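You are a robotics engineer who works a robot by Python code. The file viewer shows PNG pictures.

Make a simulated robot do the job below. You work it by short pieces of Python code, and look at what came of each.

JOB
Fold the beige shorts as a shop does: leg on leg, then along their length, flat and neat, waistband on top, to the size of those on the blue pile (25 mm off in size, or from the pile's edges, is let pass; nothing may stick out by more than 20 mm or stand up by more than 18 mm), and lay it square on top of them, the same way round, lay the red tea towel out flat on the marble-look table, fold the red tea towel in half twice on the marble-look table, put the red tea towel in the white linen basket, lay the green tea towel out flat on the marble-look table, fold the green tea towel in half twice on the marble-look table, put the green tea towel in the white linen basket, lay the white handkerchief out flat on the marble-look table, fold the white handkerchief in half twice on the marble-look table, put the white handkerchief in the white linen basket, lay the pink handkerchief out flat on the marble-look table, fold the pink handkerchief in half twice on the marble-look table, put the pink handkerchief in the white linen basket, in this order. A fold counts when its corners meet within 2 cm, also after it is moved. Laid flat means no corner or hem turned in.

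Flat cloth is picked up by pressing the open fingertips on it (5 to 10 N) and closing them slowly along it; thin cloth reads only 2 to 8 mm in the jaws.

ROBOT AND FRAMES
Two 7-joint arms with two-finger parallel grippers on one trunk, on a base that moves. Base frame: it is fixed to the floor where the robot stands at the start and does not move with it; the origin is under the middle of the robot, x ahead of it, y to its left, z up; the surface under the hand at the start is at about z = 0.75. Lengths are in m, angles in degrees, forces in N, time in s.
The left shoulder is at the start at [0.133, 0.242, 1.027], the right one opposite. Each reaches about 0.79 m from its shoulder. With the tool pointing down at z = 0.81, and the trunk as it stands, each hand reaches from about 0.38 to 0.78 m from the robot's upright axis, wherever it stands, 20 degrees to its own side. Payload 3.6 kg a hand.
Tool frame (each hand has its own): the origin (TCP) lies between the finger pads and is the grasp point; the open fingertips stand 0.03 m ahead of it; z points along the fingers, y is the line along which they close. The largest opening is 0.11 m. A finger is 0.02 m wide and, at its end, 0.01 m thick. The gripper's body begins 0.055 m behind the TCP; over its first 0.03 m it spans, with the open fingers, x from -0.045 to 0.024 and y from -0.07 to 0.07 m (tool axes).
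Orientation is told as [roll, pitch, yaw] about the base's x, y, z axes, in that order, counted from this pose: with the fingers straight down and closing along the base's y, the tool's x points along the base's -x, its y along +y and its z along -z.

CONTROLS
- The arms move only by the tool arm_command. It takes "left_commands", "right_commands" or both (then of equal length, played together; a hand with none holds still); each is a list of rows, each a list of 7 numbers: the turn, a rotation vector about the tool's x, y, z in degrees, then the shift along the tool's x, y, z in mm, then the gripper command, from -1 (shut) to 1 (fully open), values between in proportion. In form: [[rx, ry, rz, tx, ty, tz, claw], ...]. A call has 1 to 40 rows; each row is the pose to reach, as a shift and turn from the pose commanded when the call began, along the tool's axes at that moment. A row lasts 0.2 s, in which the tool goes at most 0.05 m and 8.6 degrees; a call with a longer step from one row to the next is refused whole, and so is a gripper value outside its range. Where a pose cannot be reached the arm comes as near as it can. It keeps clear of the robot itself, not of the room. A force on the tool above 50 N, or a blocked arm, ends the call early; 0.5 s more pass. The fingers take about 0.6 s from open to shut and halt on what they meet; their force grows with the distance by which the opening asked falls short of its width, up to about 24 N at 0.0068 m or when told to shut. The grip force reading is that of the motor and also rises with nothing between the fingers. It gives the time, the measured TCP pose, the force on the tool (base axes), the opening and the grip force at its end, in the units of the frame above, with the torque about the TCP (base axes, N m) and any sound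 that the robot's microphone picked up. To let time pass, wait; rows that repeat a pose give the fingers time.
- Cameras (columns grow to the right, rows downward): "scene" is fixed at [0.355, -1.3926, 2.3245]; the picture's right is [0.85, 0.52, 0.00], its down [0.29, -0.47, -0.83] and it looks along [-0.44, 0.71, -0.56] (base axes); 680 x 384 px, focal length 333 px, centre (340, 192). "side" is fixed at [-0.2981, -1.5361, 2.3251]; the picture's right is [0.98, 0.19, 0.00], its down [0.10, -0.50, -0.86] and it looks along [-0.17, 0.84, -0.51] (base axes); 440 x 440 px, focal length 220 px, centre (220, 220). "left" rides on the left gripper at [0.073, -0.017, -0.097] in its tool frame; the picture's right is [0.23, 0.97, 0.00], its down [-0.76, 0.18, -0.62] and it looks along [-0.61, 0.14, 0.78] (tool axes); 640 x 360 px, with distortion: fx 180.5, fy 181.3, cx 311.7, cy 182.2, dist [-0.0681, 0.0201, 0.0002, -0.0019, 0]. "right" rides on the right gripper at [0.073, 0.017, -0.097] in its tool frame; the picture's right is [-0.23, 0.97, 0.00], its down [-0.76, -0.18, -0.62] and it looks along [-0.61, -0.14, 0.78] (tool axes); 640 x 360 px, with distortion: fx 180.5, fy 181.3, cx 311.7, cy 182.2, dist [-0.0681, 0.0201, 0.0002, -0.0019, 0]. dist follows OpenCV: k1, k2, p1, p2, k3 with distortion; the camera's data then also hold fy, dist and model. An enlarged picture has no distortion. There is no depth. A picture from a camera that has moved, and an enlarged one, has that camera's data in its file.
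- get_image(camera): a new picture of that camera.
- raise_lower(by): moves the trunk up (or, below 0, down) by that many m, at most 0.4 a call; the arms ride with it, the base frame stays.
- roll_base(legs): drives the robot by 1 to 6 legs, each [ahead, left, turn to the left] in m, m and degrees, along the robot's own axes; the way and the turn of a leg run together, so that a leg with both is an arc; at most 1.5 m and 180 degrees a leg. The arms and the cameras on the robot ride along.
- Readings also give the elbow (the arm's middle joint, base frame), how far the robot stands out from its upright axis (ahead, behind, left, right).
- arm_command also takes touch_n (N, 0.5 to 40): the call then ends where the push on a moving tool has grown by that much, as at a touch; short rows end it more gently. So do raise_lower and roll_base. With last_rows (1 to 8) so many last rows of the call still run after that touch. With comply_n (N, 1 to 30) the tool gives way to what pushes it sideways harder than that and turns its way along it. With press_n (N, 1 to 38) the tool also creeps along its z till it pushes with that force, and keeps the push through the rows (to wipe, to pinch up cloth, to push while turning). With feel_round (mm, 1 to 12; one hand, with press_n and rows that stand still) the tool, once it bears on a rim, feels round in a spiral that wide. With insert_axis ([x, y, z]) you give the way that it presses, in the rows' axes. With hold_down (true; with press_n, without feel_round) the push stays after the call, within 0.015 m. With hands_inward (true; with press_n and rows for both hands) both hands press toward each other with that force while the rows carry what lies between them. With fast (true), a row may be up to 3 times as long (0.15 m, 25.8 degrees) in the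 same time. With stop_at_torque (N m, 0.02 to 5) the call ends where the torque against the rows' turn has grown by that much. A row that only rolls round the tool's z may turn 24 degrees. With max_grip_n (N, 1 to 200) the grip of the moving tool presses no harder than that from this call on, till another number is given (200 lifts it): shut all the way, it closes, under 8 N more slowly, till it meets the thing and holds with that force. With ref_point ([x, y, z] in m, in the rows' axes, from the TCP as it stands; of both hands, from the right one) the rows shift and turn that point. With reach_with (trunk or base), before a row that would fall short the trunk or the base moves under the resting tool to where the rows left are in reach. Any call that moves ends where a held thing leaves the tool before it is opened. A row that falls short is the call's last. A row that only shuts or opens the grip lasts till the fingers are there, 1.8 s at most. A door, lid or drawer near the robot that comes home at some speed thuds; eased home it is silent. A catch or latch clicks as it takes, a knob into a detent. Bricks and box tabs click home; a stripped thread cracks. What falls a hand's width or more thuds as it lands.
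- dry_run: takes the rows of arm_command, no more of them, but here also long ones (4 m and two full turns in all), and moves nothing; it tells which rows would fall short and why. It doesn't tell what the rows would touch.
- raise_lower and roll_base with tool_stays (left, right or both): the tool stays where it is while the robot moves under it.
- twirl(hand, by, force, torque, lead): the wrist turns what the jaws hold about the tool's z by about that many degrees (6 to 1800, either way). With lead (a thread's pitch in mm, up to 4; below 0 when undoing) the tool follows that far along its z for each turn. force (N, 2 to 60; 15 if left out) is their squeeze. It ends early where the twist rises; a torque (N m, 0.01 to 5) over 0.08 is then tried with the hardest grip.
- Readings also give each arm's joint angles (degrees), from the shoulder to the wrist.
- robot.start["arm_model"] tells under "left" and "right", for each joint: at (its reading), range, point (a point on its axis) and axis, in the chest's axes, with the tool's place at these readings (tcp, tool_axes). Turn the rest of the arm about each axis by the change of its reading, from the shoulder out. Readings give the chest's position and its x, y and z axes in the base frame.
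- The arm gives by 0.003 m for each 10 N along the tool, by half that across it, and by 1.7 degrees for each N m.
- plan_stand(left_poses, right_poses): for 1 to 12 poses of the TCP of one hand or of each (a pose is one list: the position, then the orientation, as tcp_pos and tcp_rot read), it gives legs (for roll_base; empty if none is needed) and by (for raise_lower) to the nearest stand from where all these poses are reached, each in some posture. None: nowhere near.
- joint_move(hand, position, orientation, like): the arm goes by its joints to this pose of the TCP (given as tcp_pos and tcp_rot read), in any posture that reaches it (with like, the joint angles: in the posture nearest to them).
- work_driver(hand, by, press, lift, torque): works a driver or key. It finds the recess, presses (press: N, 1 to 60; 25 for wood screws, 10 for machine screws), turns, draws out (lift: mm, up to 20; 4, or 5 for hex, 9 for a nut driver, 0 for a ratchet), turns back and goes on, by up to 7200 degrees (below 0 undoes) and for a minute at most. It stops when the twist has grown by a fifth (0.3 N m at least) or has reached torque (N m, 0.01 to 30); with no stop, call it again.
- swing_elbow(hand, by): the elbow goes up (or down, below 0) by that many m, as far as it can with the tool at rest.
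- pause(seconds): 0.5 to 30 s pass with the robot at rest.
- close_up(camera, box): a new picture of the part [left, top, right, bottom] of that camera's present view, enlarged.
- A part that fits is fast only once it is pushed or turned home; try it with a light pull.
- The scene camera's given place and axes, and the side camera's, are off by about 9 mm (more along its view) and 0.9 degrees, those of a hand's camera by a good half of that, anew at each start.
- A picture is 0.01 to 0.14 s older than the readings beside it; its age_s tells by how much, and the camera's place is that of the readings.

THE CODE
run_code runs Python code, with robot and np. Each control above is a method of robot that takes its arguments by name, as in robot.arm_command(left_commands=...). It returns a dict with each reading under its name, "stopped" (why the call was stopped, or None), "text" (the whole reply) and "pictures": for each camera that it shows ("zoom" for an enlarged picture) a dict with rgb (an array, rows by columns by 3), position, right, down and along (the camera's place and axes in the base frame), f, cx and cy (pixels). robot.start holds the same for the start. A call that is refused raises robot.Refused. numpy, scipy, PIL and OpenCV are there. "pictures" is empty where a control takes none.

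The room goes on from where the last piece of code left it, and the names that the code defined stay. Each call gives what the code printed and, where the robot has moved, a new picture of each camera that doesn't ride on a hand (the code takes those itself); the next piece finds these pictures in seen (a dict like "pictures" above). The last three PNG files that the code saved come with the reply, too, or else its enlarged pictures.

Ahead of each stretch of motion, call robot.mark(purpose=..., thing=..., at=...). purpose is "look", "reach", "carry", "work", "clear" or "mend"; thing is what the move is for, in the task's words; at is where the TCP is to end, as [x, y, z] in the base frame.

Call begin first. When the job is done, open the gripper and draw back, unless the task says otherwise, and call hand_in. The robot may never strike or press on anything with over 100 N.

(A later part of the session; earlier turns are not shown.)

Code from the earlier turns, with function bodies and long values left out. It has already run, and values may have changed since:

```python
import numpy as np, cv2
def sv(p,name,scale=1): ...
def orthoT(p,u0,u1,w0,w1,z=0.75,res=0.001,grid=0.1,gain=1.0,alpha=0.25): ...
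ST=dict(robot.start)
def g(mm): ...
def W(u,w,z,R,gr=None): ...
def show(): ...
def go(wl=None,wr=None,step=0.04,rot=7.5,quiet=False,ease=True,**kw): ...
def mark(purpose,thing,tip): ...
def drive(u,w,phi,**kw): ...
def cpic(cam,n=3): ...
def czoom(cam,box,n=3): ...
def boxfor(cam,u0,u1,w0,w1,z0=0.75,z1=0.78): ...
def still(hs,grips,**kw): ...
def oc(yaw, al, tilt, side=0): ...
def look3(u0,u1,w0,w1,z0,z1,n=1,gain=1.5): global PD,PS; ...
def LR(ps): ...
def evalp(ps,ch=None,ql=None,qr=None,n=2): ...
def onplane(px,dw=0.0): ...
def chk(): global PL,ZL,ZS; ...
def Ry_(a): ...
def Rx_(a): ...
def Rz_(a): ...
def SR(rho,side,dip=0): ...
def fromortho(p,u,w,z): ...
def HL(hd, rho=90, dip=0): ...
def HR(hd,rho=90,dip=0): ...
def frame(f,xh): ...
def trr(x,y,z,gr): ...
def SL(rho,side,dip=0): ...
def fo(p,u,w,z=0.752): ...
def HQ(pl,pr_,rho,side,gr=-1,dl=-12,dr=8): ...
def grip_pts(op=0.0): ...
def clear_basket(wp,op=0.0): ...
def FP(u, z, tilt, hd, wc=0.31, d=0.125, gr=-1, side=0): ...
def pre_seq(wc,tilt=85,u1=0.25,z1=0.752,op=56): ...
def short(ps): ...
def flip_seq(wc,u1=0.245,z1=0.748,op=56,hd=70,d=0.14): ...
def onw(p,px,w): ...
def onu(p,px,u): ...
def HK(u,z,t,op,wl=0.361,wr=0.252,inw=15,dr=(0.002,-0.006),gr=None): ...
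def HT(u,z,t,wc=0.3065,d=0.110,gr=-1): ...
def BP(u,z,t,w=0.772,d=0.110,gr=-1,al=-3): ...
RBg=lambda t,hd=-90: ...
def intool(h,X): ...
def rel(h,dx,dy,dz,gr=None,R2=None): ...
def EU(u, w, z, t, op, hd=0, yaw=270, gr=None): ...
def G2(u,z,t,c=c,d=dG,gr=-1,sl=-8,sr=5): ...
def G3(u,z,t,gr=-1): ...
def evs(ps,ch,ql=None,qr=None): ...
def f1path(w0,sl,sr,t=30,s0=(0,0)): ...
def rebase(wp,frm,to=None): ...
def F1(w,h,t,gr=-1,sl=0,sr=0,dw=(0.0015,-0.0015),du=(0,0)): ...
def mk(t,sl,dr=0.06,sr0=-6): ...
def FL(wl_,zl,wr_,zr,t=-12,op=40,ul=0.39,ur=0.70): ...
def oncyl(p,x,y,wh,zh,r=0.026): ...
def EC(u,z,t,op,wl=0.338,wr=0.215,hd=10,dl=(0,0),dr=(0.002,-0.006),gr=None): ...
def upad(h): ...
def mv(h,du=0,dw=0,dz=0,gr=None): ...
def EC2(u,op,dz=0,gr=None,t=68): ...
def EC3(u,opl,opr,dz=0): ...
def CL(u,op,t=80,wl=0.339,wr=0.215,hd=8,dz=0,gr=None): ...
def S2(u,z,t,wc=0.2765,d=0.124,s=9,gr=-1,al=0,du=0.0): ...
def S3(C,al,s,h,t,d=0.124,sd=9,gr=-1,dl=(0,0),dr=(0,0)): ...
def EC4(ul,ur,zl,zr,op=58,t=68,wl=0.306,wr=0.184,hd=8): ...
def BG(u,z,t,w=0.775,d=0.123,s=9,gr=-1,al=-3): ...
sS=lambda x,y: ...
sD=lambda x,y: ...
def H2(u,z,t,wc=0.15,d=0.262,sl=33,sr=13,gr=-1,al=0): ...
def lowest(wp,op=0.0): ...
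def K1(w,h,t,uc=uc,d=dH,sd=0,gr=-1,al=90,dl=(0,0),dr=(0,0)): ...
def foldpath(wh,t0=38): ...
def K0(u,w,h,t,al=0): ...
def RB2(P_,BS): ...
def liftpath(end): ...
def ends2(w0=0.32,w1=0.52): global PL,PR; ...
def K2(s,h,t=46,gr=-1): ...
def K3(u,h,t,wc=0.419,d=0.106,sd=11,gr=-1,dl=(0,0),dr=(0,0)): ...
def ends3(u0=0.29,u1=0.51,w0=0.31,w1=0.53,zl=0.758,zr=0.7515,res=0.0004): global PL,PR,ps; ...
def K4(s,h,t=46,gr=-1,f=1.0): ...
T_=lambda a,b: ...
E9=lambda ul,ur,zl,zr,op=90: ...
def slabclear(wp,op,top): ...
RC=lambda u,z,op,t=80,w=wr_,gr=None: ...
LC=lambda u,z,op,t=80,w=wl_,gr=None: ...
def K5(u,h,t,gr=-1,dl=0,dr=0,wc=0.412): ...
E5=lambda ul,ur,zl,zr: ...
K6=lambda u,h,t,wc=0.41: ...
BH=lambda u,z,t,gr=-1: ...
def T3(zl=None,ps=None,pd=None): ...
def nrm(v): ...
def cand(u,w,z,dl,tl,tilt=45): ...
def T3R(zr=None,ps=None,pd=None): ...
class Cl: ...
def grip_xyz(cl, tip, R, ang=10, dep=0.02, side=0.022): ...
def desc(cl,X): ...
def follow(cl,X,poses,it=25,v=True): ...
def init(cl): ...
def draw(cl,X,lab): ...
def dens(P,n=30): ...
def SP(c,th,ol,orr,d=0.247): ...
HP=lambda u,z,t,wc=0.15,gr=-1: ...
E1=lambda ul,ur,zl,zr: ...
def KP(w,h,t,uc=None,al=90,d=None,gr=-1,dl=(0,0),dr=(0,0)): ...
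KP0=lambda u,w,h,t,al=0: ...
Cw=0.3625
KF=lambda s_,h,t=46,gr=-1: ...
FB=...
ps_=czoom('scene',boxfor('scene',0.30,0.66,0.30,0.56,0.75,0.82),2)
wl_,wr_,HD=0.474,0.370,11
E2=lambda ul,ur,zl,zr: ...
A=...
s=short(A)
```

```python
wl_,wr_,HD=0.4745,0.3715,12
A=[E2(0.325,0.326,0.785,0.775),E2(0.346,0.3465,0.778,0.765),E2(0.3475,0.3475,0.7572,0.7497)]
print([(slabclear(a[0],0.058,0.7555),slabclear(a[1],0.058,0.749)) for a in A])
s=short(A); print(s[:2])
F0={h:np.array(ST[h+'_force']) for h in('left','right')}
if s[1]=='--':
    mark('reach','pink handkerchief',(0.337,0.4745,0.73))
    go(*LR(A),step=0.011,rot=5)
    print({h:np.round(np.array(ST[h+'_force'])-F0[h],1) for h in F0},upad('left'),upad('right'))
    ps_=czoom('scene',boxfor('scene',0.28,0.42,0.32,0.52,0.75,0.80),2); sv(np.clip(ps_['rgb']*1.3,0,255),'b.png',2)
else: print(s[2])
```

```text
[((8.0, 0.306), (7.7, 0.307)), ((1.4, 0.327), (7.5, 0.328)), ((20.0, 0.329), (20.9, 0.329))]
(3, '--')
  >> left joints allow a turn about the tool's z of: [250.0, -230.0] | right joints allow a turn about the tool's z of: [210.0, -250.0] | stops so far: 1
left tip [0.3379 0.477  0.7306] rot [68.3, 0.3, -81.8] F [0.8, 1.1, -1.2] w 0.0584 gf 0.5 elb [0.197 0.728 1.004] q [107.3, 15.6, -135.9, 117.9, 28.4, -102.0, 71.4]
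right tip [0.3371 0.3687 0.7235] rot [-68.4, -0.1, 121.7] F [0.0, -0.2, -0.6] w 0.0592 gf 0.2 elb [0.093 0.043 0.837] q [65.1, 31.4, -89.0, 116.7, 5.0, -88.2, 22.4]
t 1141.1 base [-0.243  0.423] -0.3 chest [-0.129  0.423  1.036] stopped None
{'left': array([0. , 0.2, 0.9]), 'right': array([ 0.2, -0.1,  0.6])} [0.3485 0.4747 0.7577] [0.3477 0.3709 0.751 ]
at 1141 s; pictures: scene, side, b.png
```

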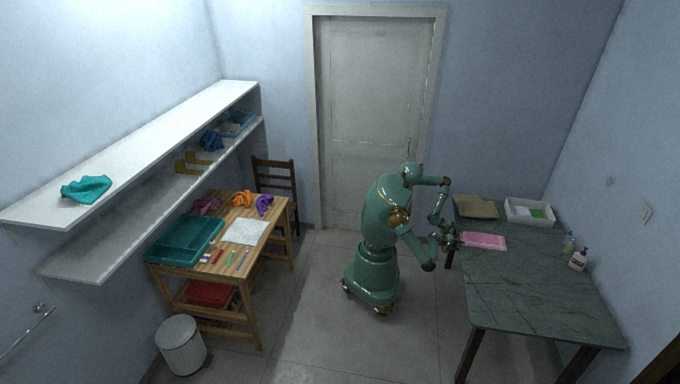

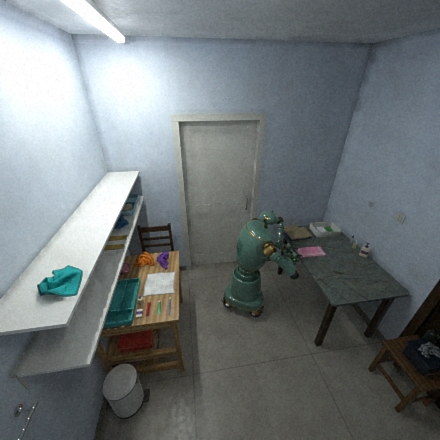

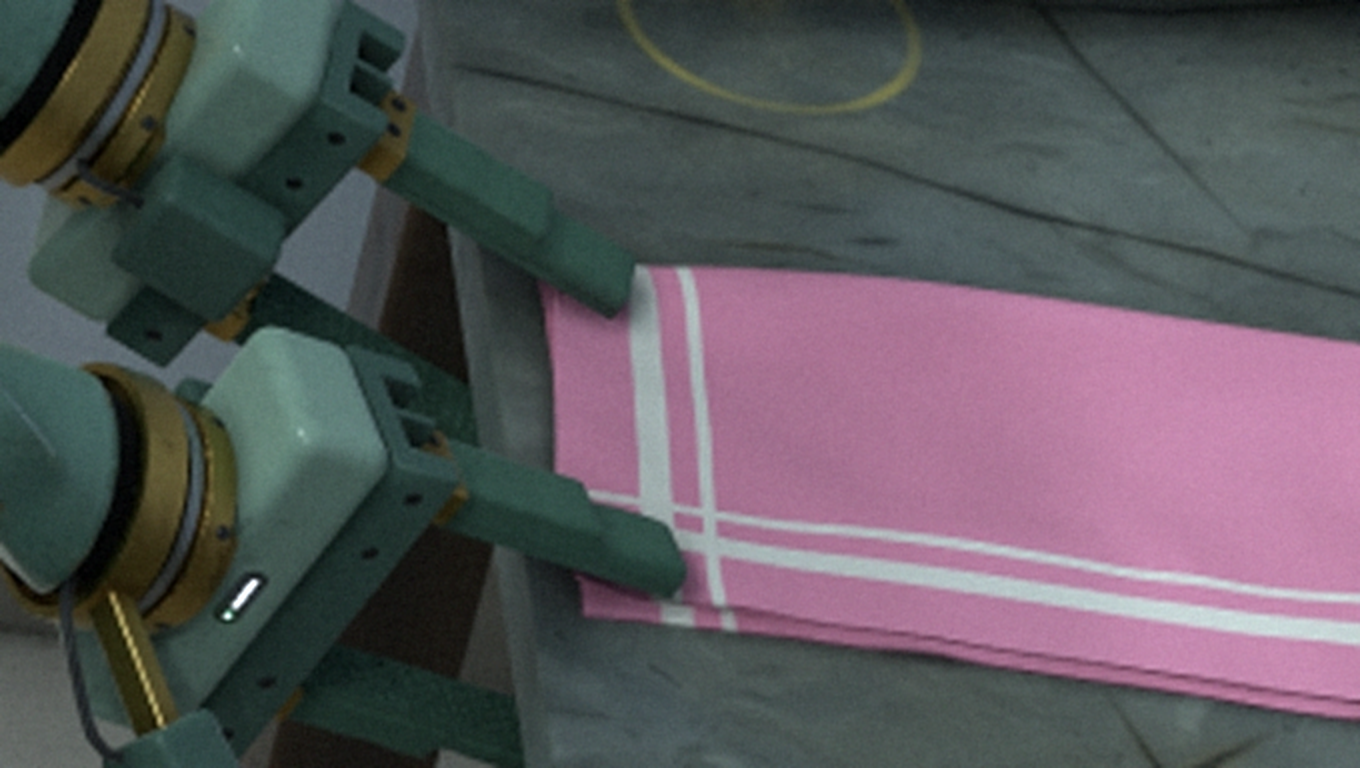

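```python
A=[E2(0.3475,0.3475,0.7564,0.7489),E2(0.345,0.3455,0.7564,0.7489),E2(0.319,0.3205,0.7564,0.7489)]
mark('work','pink handkerchief',(0.31,0.4745,0.73))
go(*LR(A),step=0.005,rot=5)
print({h:np.round(np.array(ST[h+'_force'])-F0[h],1) for h in F0},upad('left'),upad('right'))
ps_=czoom('scene',boxfor('scene',0.28,0.42,0.32,0.52,0.75,0.80),2); sv(np.clip(ps_['rgb']*1.3,0,255),'b.png',2)
sv(orthoT(ps_,0.27,0.42,0.31,0.53,z=0.753,res=0.00025,grid=0.02,gain=1.3),'a.png')
```

```text
>> left joints allow a turn about the tool's z of: [260.0, -230.0] | right joints allow a turn about the tool's z of: [210.0, -260.0] | stops so far: 1
left tip [0.3083 0.4762 0.7301] rot [68.3, -0.1, -82.2] F [1.8, 1.7, 1.3] w 0.0589 gf 2.1 elb [0.179 0.761 0.955] q [97.2, 22.5, -126.6, 122.5, 24.3, -107.5, 62.5]
right tip [0.3101 0.369  0.7238] rot [-68.0, 0.4, 122.1] F [0.7, -0.1, 3.4] w 0.0577 gf 2.0 elb [0.082 0.039 0.829] q [62.5, 32.0, -89.3, 121.0, 4.6, -92.6, 22.4]
t 1143.1 base [-0.243  0.423] -0.3 chest [-0.129  0.423  1.036] stopped None
{'left': array([1. , 0.8, 3.4]), 'right': array([0.9, 0. , 4.6])} [0.3189 0.474  0.7575] [0.3206 0.3715 0.7505]
at 1143 s; pictures: scene, side, b.png, a.png
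```

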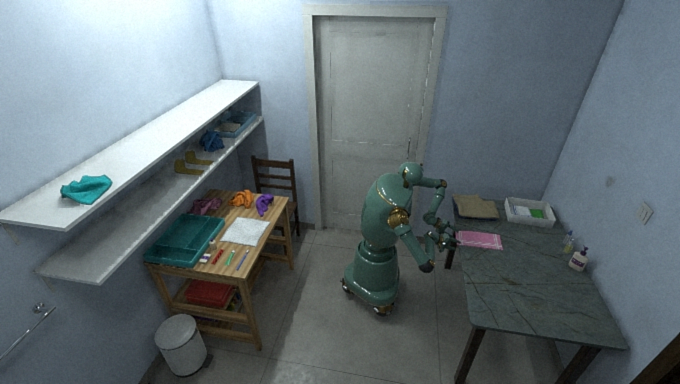

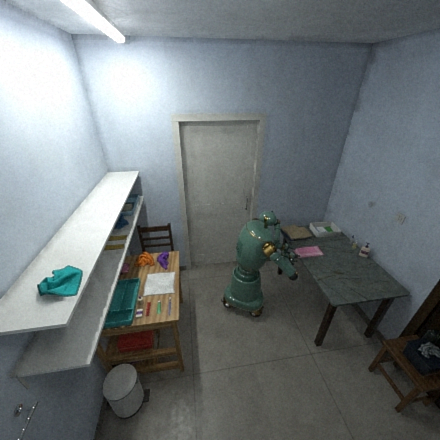

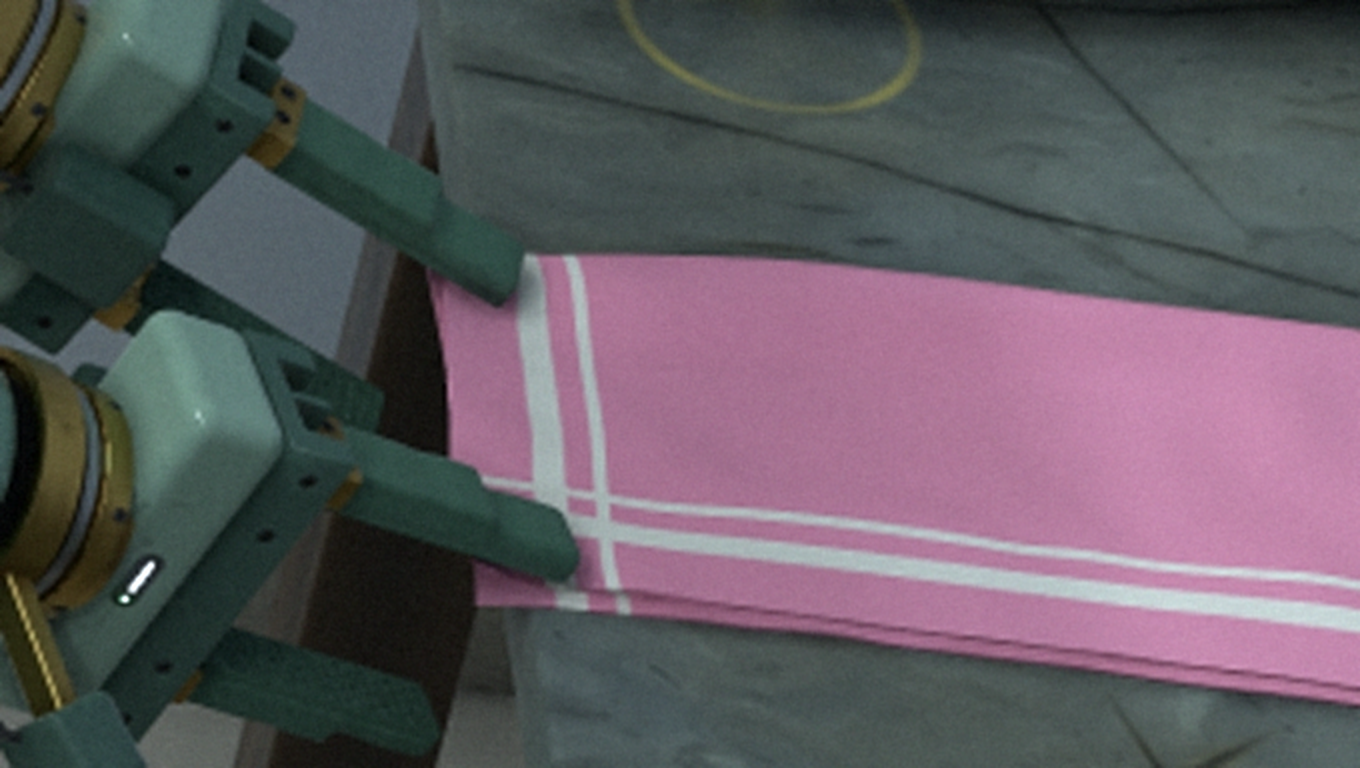

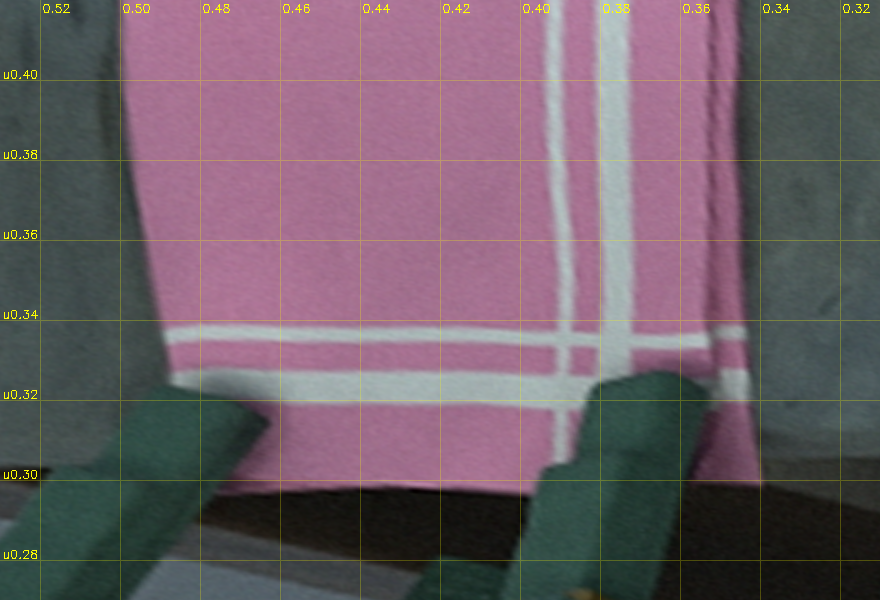

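```python
A=[E2(0.3185,0.32,0.770,0.7615),CL(0.3105,58,80,0.473,0.373,13,dz=0.0003)]
print([(slabclear(a[0],0.058,0.7555),slabclear(a[1],0.058,0.749)) for a in A])
s=short(A); print(s[:2])
if s[1]=='--':
    mark('reach','pink handkerchief',(0.3105,0.473,0.727))
    go(*LR(A),step=0.01,rot=5)
    still(['left','right'],[g(42),g(30),g(21),g(14),-1]); show()
    ps_=czoom('scene',boxfor('scene',0.28,0.42,0.32,0.52,0.75,0.80),2); sv(np.clip(ps_['rgb']*1.3,0,255),'b.png',2)
    sv(orthoT(ps_,0.27,0.42,0.31,0.53,z=0.753,res=0.00025,grid=0.02,gain=1.3),'a.png')
    zl=czoom('left',[250,105,370,172],2); zr=czoom('right',[250,105,370,172],2); sv(np.clip(np.vstack([zl['rgb'],zr['rgb']])*1.5,0,255),'c.png',1.4)
else: print(s[2])
```

```text
[((20.7, 0.3), (21.2, 0.301)), ((6.3, 0.308), (4.8, 0.31))]
(3, '--')
  >> left joints allow a turn about the tool's z of: [270.0, -230.0] | right joints allow a turn about the tool's z of: [230.0, -260.0] | stops so far: 1
left tip [0.3103 0.4738 0.7566] rot [79.5, -0.1, -83.2] F [1.2, 0.9, -2.6] w 0.0582 gf 0.1 elb [0.176 0.762 0.943] q [95.0, 22.5, -127.9, 122.1, 15.5, -115.5, 66.8]
right tip [0.3116 0.3727 0.7493] rot [-79.7, -0.4, 123.1] F [-0.2, -0.5, -1.2] w 0.0568 gf 0.1 elb [0.077 0.037 0.825] q [61.4, 32.5, -91.9, 120.2, -11.2, -90.5, 27.5]
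t 1144.5 base [-0.243  0.423] -0.3 chest [-0.128  0.423  1.035] stopped None
  >> left_mean force: [1.05, 0.79, -2.51] | right_mean force: [-0.29, -0.39, -0.82] | left joints allow a turn about the tool's z of: [270.0, -230.0] | right joints allow a turn about the tool's z of: [230.0, -260.0] | stops so far: 1
left tip [0.3106 0.473  0.7573] rot [79.9, 0.0, -83.2] F [0.8, 0.8, -1.2] w 0.0027 gf 24.5 elb [0.176 0.761 0.942] q [94.8, 22.4, -127.7, 121.9, 15.2, -115.7, 66.7]
right tip [0.3118 0.373  0.7496] rot [-79.7, -0.4, 123.1] F [-0.1, -0.3, 1.0] w 0.0027 gf 24.0 elb [0.078 0.038 0.824] q [61.4, 32.5, -91.7, 120.2, -11.2, -90.4, 27.3]
t 1152.1 base [-0.243  0.423] -0.3 chest [-0.129  0.423  1.035] stopped None
at 1152 s; pictures: scene, side, b.png, a.png, c.png
```

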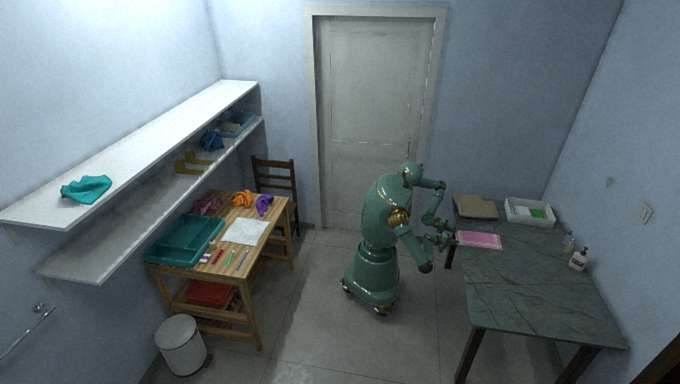

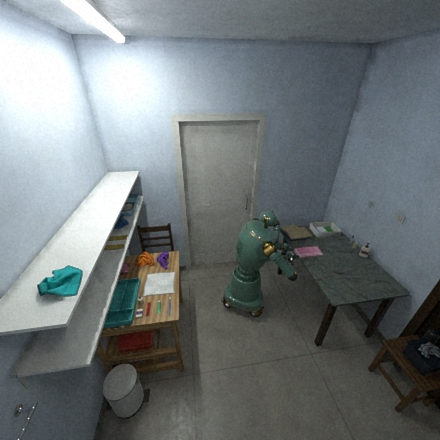

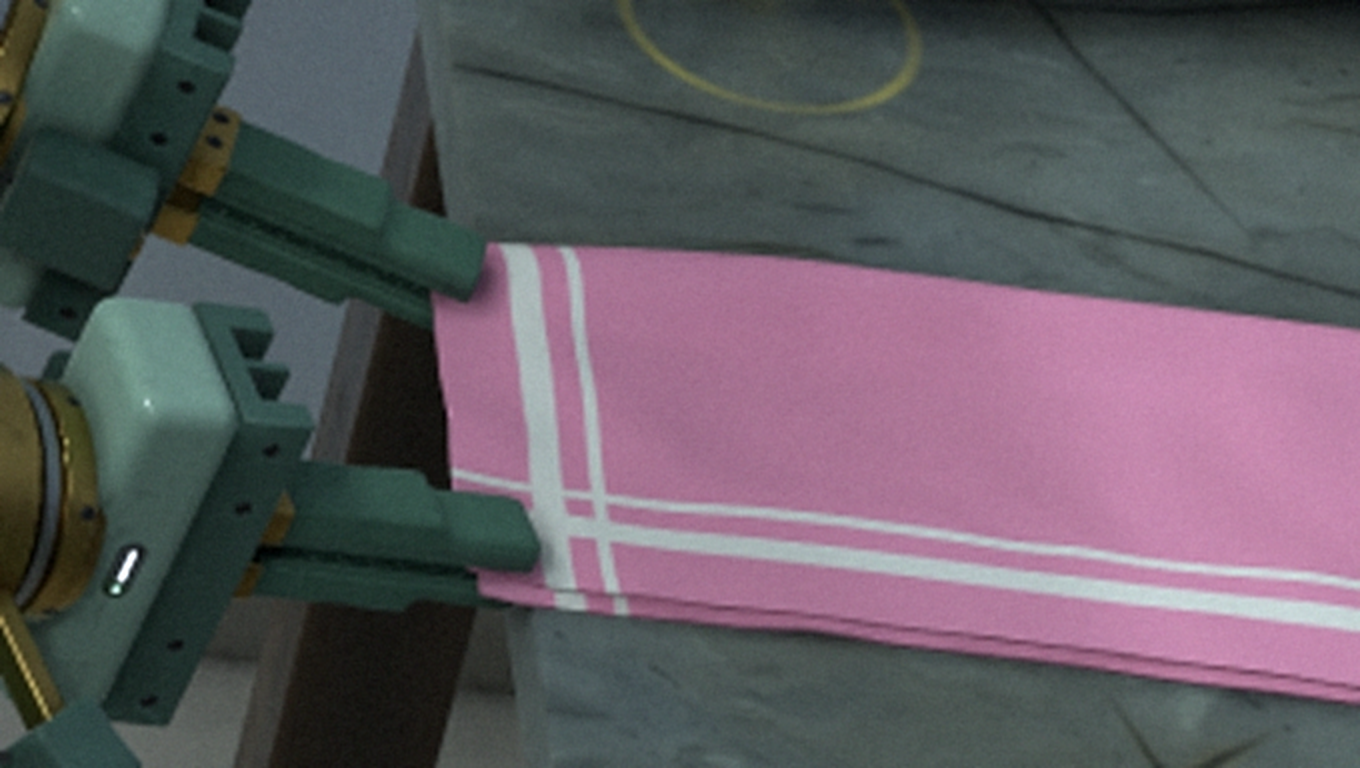

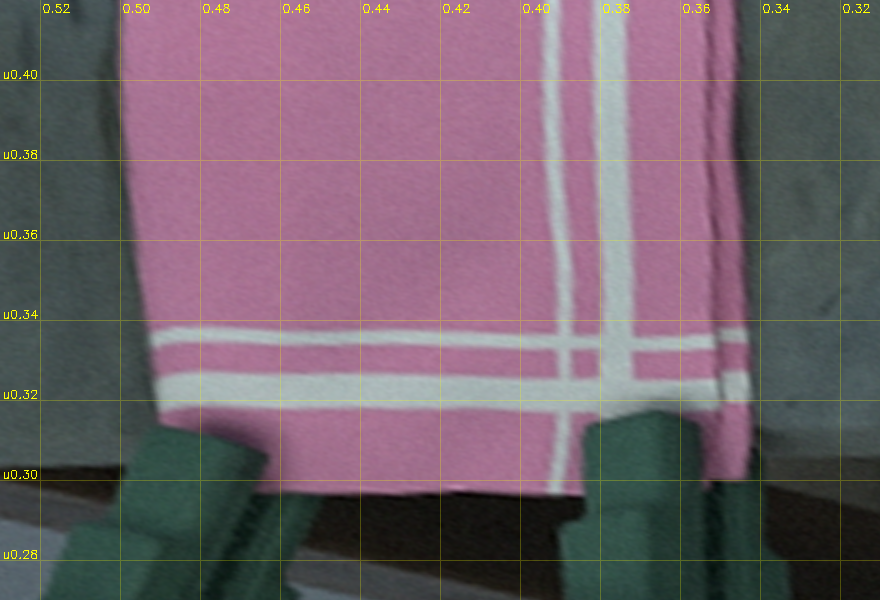

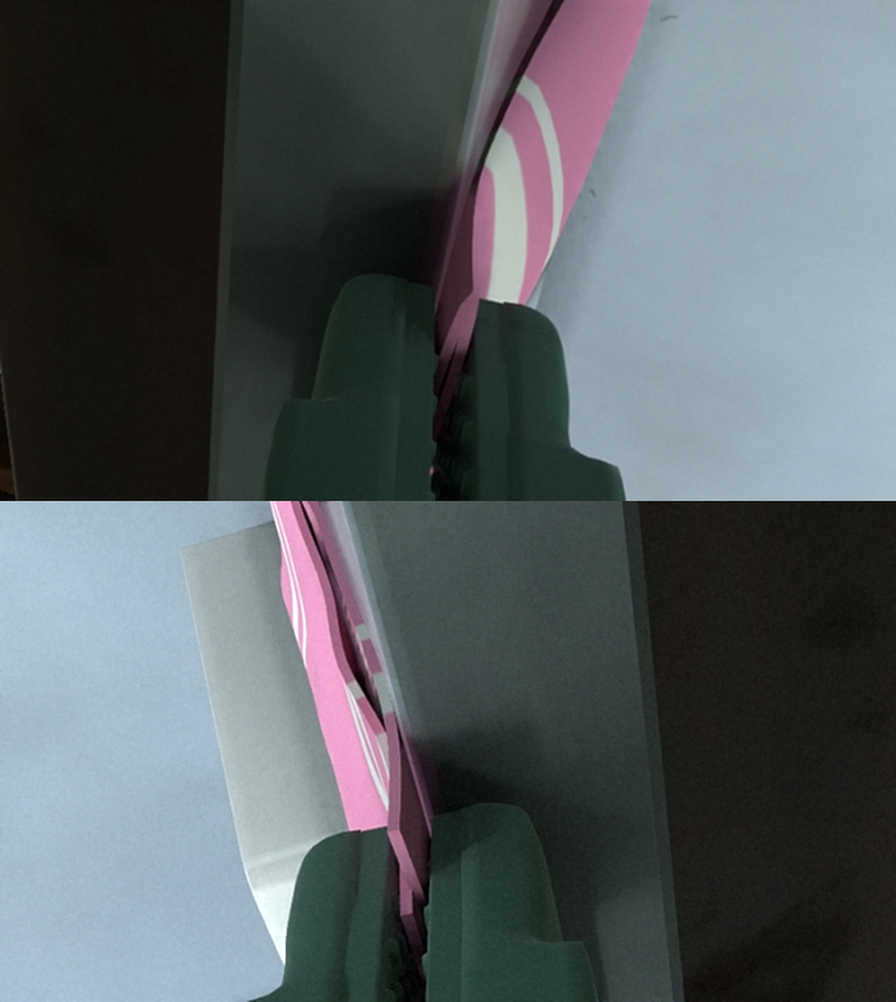

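```python
KQ=lambda u,h,t,wc=0.423,gr=-1,dl=(0,0),dr=(0,0):K3(u,h,t,wc=wc,d=0.0995,sd=13,gr=gr,dl=dl,dr=dr)
A=[KQ(*a) for a in ((0.309,0.02,78),(0.33,0.08,68),(0.37,0.18,58),(0.36,0.265,52),(0.315,0.30,48),(0.278,0.292,46),(0.275,0.262,46))]
B=[KQ(*a) for a in ((0.328,0.25,47),(0.365,0.235,48),(0.402,0.215,48),(0.446,0.184,47),(0.481,0.146,46))]
s=short(A+B); print(s[:2],evalp(A+B))
if s[1]=='--':
    mark('work','pink handkerchief',(0.275,0.473,1.018))
    go(*LR(A),step=0.02,rot=5)
    look3(0.22,0.40,0.32,0.52,0.70,1.0,n=1,gain=1.4)
    PL=cpic('left',1); PR=cpic('right',1); sv(np.clip(np.vstack([PL['rgb'],PR['rgb']])*1.2,0,255),'c.png',1.5)
else: print(s[2])
```

```text
(18, '--')  l e0.000/0 marg [20, 46, 21, 13, 58, 49, 105] minelbz 0.95 r e0.000/0 marg [53, 44, 57, 13, 52, 38, 129] minelbz 0.83 gap 0.144
  >> left joints allow a turn about the tool's z of: [210.0, -140.0] | right joints allow a turn about the tool's z of: [130.0, -230.0] | stops so far: 1
left tip [0.2759 0.4728 1.0173] rot [46.4, -9.2, -79.0] F [0.6, 1.1, -1.2] w 0.0027 gf 23.7 elb [0.106 0.808 1.206] q [148.9, 32.7, -99.8, 130.6, 100.6, -84.0, 34.2]
right tip [0.2754 0.3744 1.011 ] rot [-46.9, -8.7, 119.3] F [-0.2, 0.0, -1.1] w 0.0027 gf 23.9 elb [0.177 0.062 1.055] q [110.8, 26.8, -63.0, 131.0, 108.7, -129.9, 44.7]
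t 1156.9 base [-0.243  0.423] -0.3 chest [-0.129  0.423  1.035] stopped None
at 1158 s; pictures: scene, side, a.png, b.png, c.png
```

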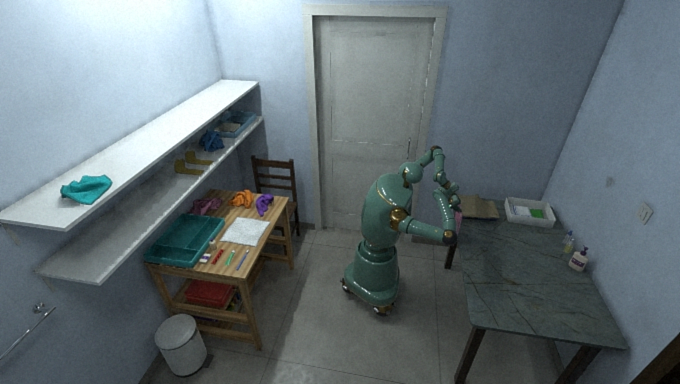

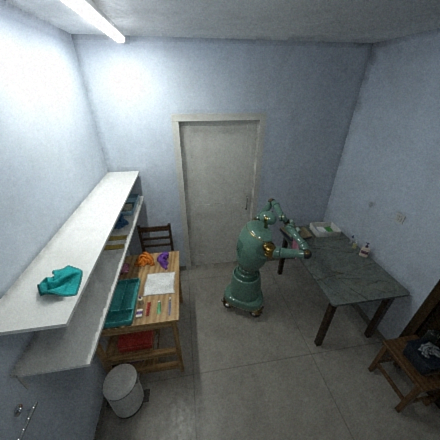

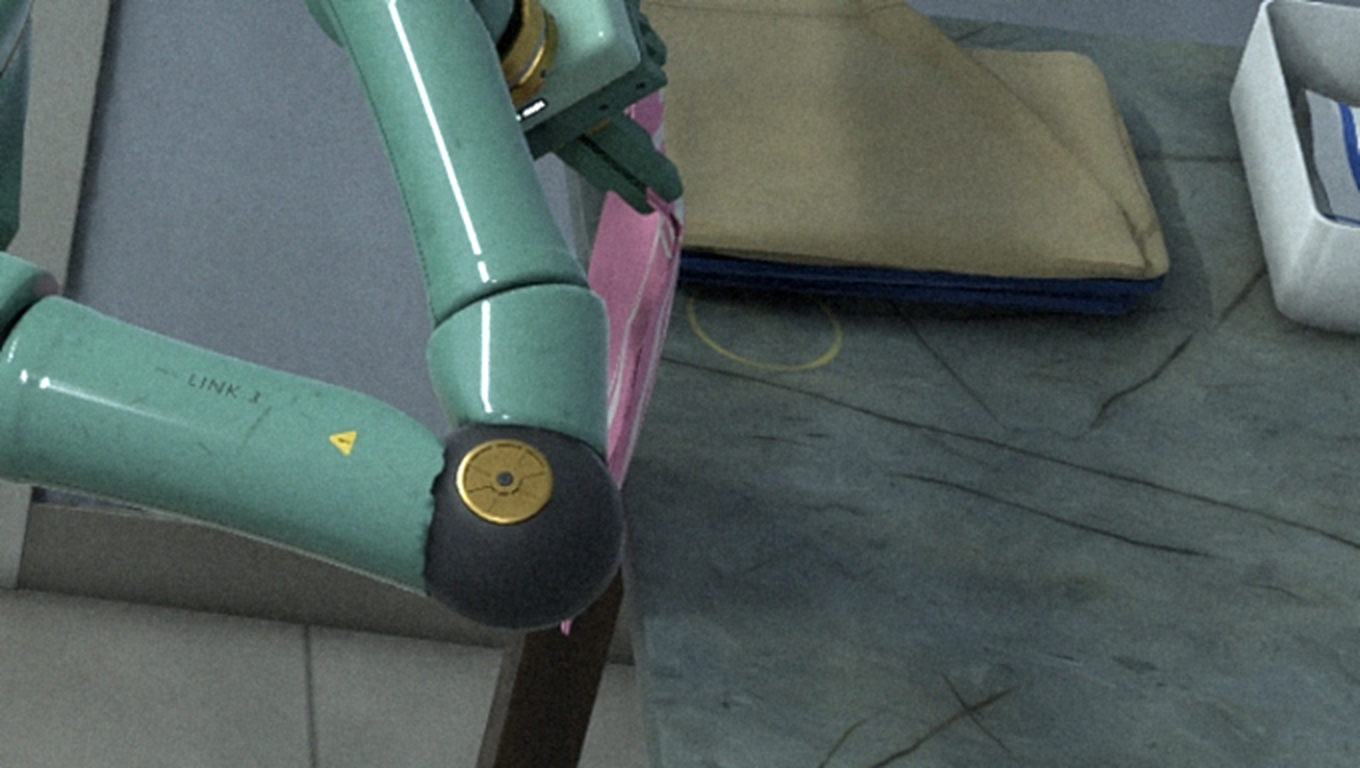

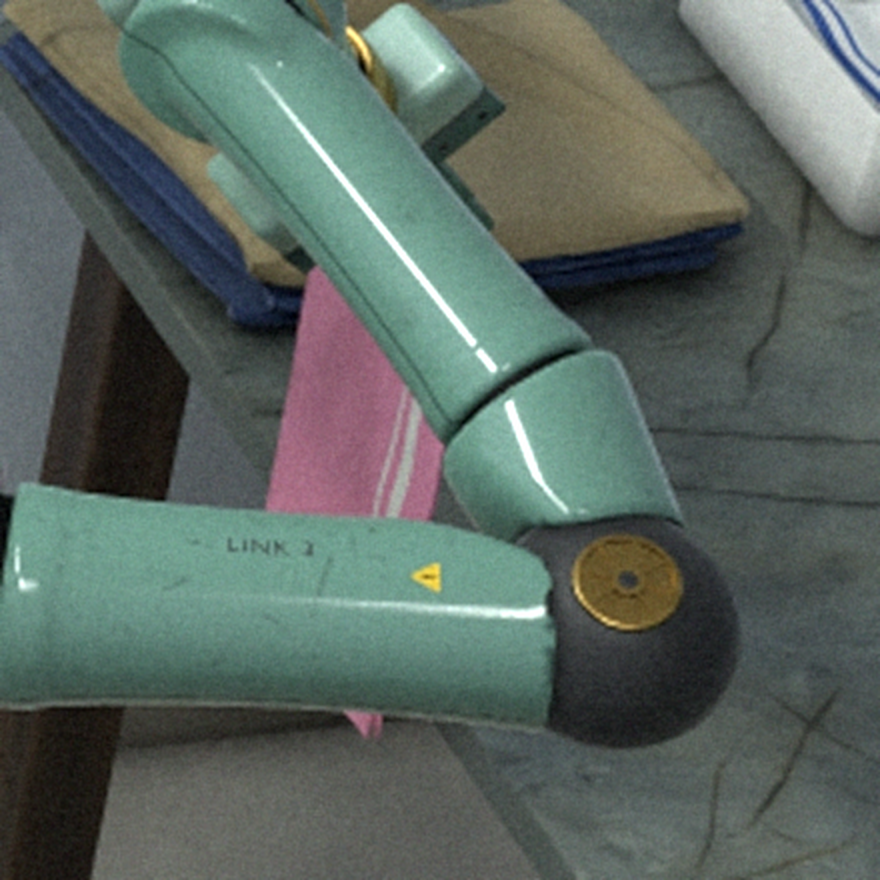

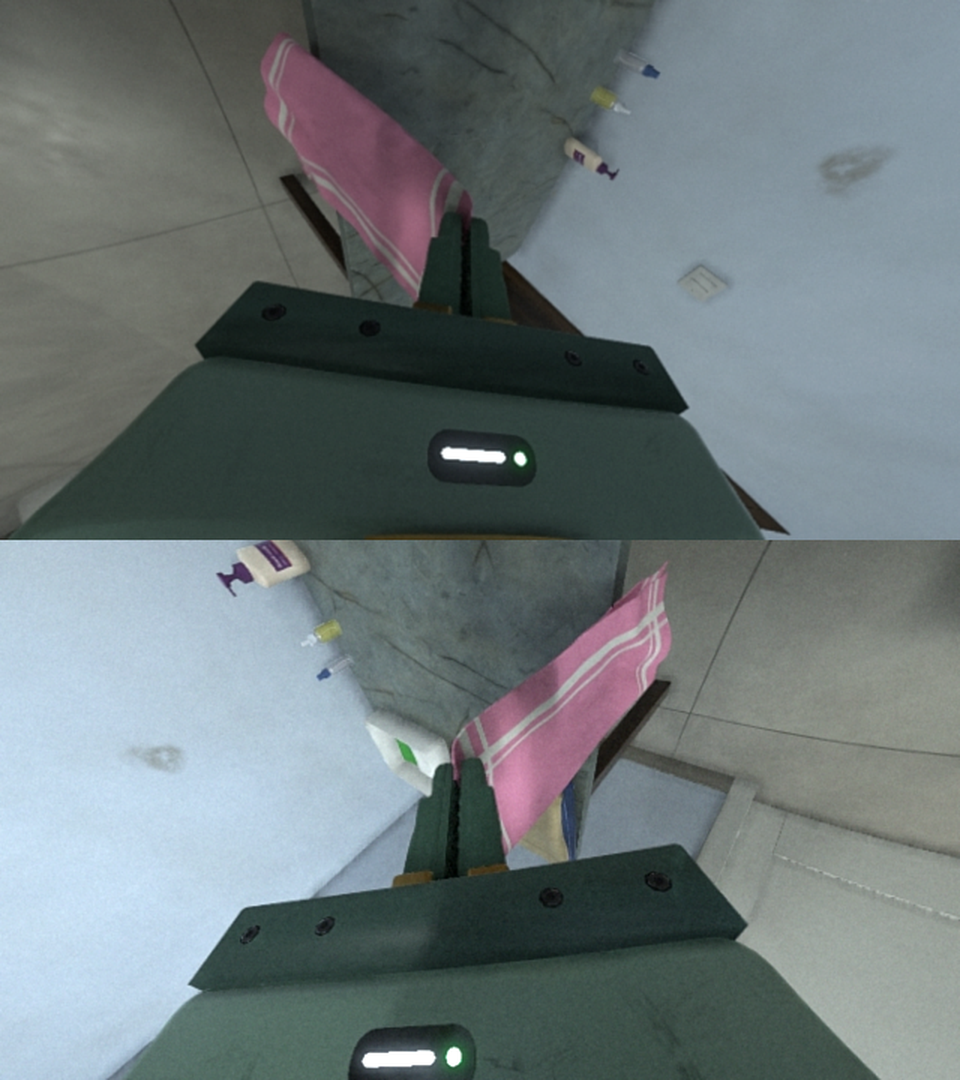

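```python
mark('work','pink handkerchief',(0.481,0.473,0.902))
go(*LR(B),step=0.015,rot=5)
ends3(0.29,0.53,0.31,0.53,res=0.0005)
```

```text
>> left joints allow a turn about the tool's z of: [180.0, -170.0] | right joints allow a turn about the tool's z of: [220.0, -170.0] | stops so far: 1
left tip [0.4805 0.473  0.9019] rot [46.9, -9.0, -79.5] F [0.5, 0.0, -1.0] w 0.0027 gf 23.9 elb [0.18  0.77  1.088] q [121.6, 25.2, -104.0, 92.6, 76.0, -62.7, 4.3]
right tip [0.4816 0.3736 0.895 ] rot [-46.7, -9.2, 119.6] F [-0.3, 0.3, -1.2] w 0.0027 gf 24.1 elb [0.176 0.105 0.929] q [86.4, 18.3, -55.6, 91.4, 65.2, -94.7, -10.3]
t 1162.2 base [-0.243  0.423] -0.3 chest [-0.128  0.423  1.034] stopped None
at 1163 s; pictures: scene, side, a.png, b.png, c.png
```

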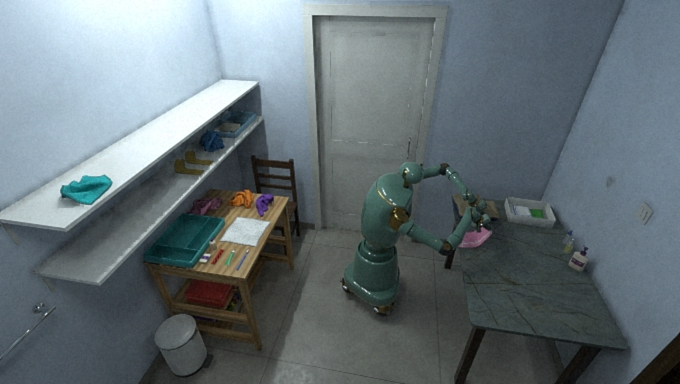

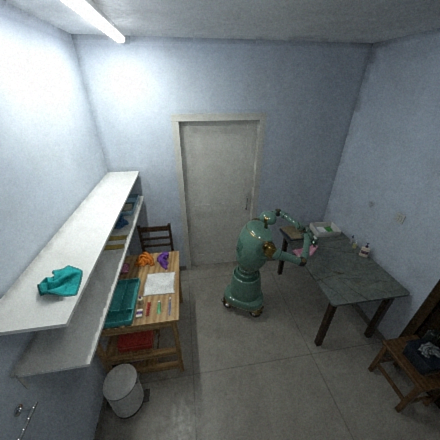

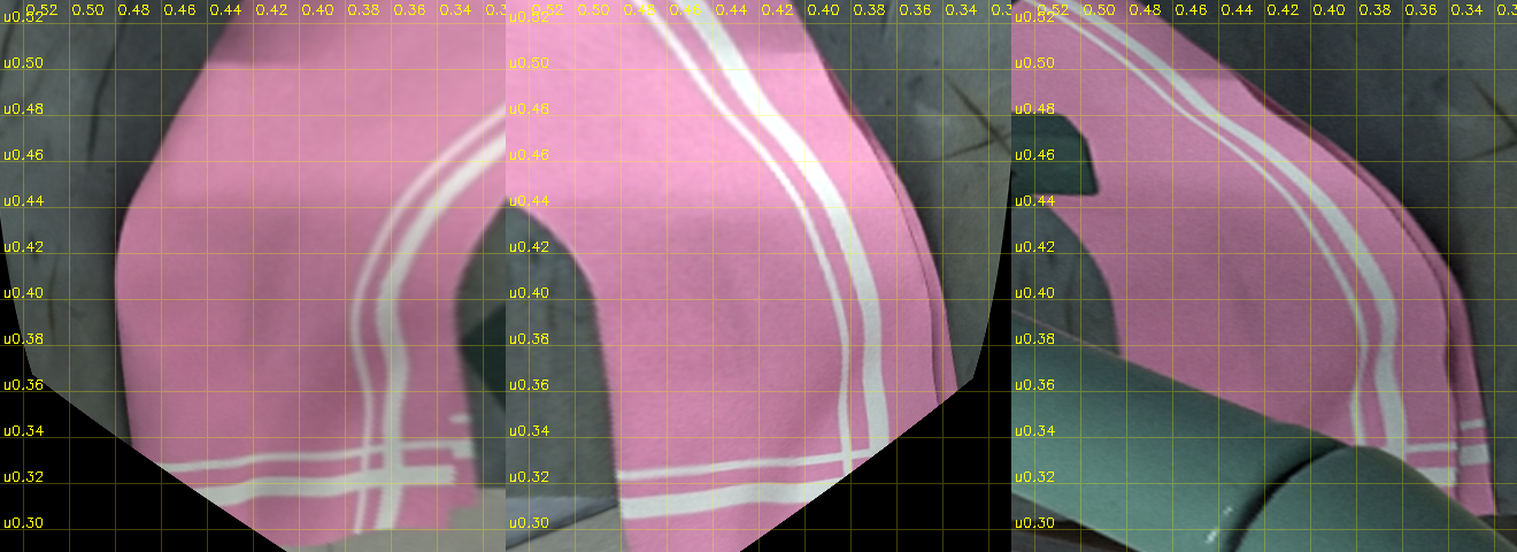

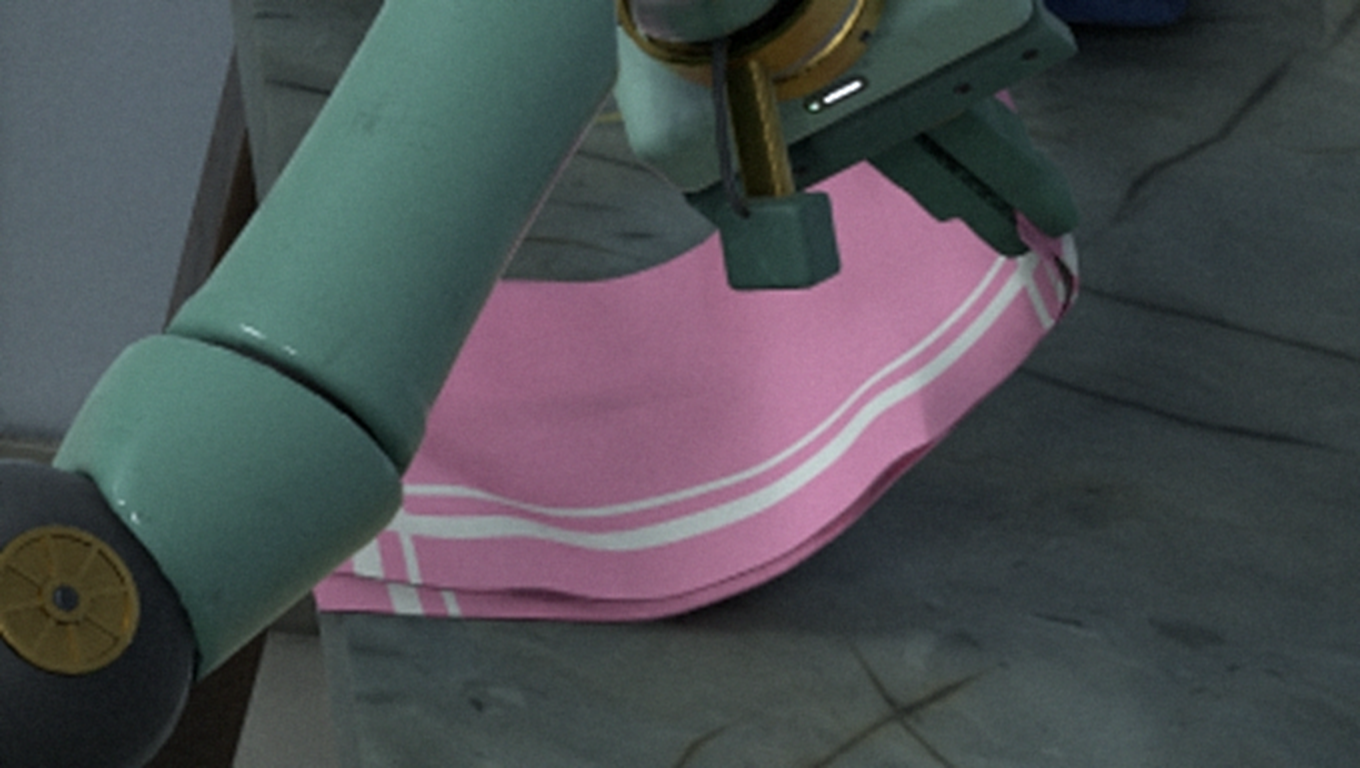

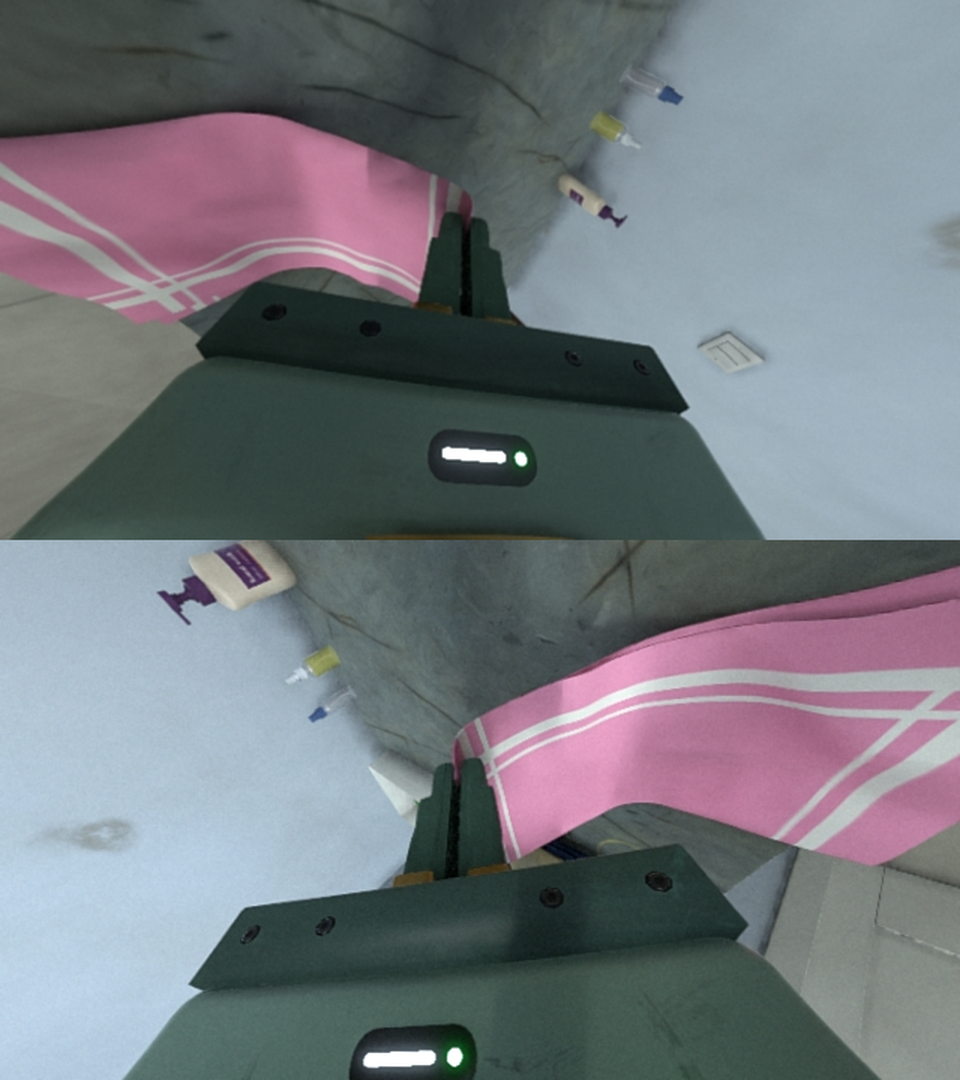

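```python
A=[KQ(0.515,0.146,46,wc=0.412,dl=(0.002,0),dr=(-0.002,0))]
s=short(A); print(s[:2])
if s[1]=='--':
    mark('work','pink handkerchief',(0.515,0.462,0.902))
    go(*LR(A),step=0.011,rot=5)
    ends3(0.29,0.53,0.29,0.51,res=0.0005)
    PD=czoom('side',boxfor('side',0.29,0.45,0.30,0.50,0.75,0.78),2); sv(np.clip(PD['rgb']*1.3,0,255),'c.png',2)
```

```text
(2, '--')
  >> left joints allow a turn about the tool's z of: [170.0, -180.0] | right joints allow a turn about the tool's z of: [230.0, -160.0] | stops so far: 1
left tip [0.5156 0.4614 0.9026] rot [46.9, -9.0, -79.4] F [0.4, 0.2, -1.1] w 0.0027 gf 24.3 elb [0.189 0.743 1.08 ] q [119.5, 20.0, -102.6, 81.1, 78.7, -59.7, -3.7]
right tip [0.5144 0.3623 0.896 ] rot [-46.6, -8.7, 119.1] F [-0.7, 0.5, -1.3] w 0.0027 gf 24.4 elb [0.182 0.113 0.938] q [88.3, 16.7, -54.9, 82.7, 64.3, -89.7, -17.2]
t 1164.1 base [-0.243  0.423] -0.3 chest [-0.128  0.423  1.034] stopped None
at 1164 s; pictures: scene, side, a.png, b.png, c.png
```

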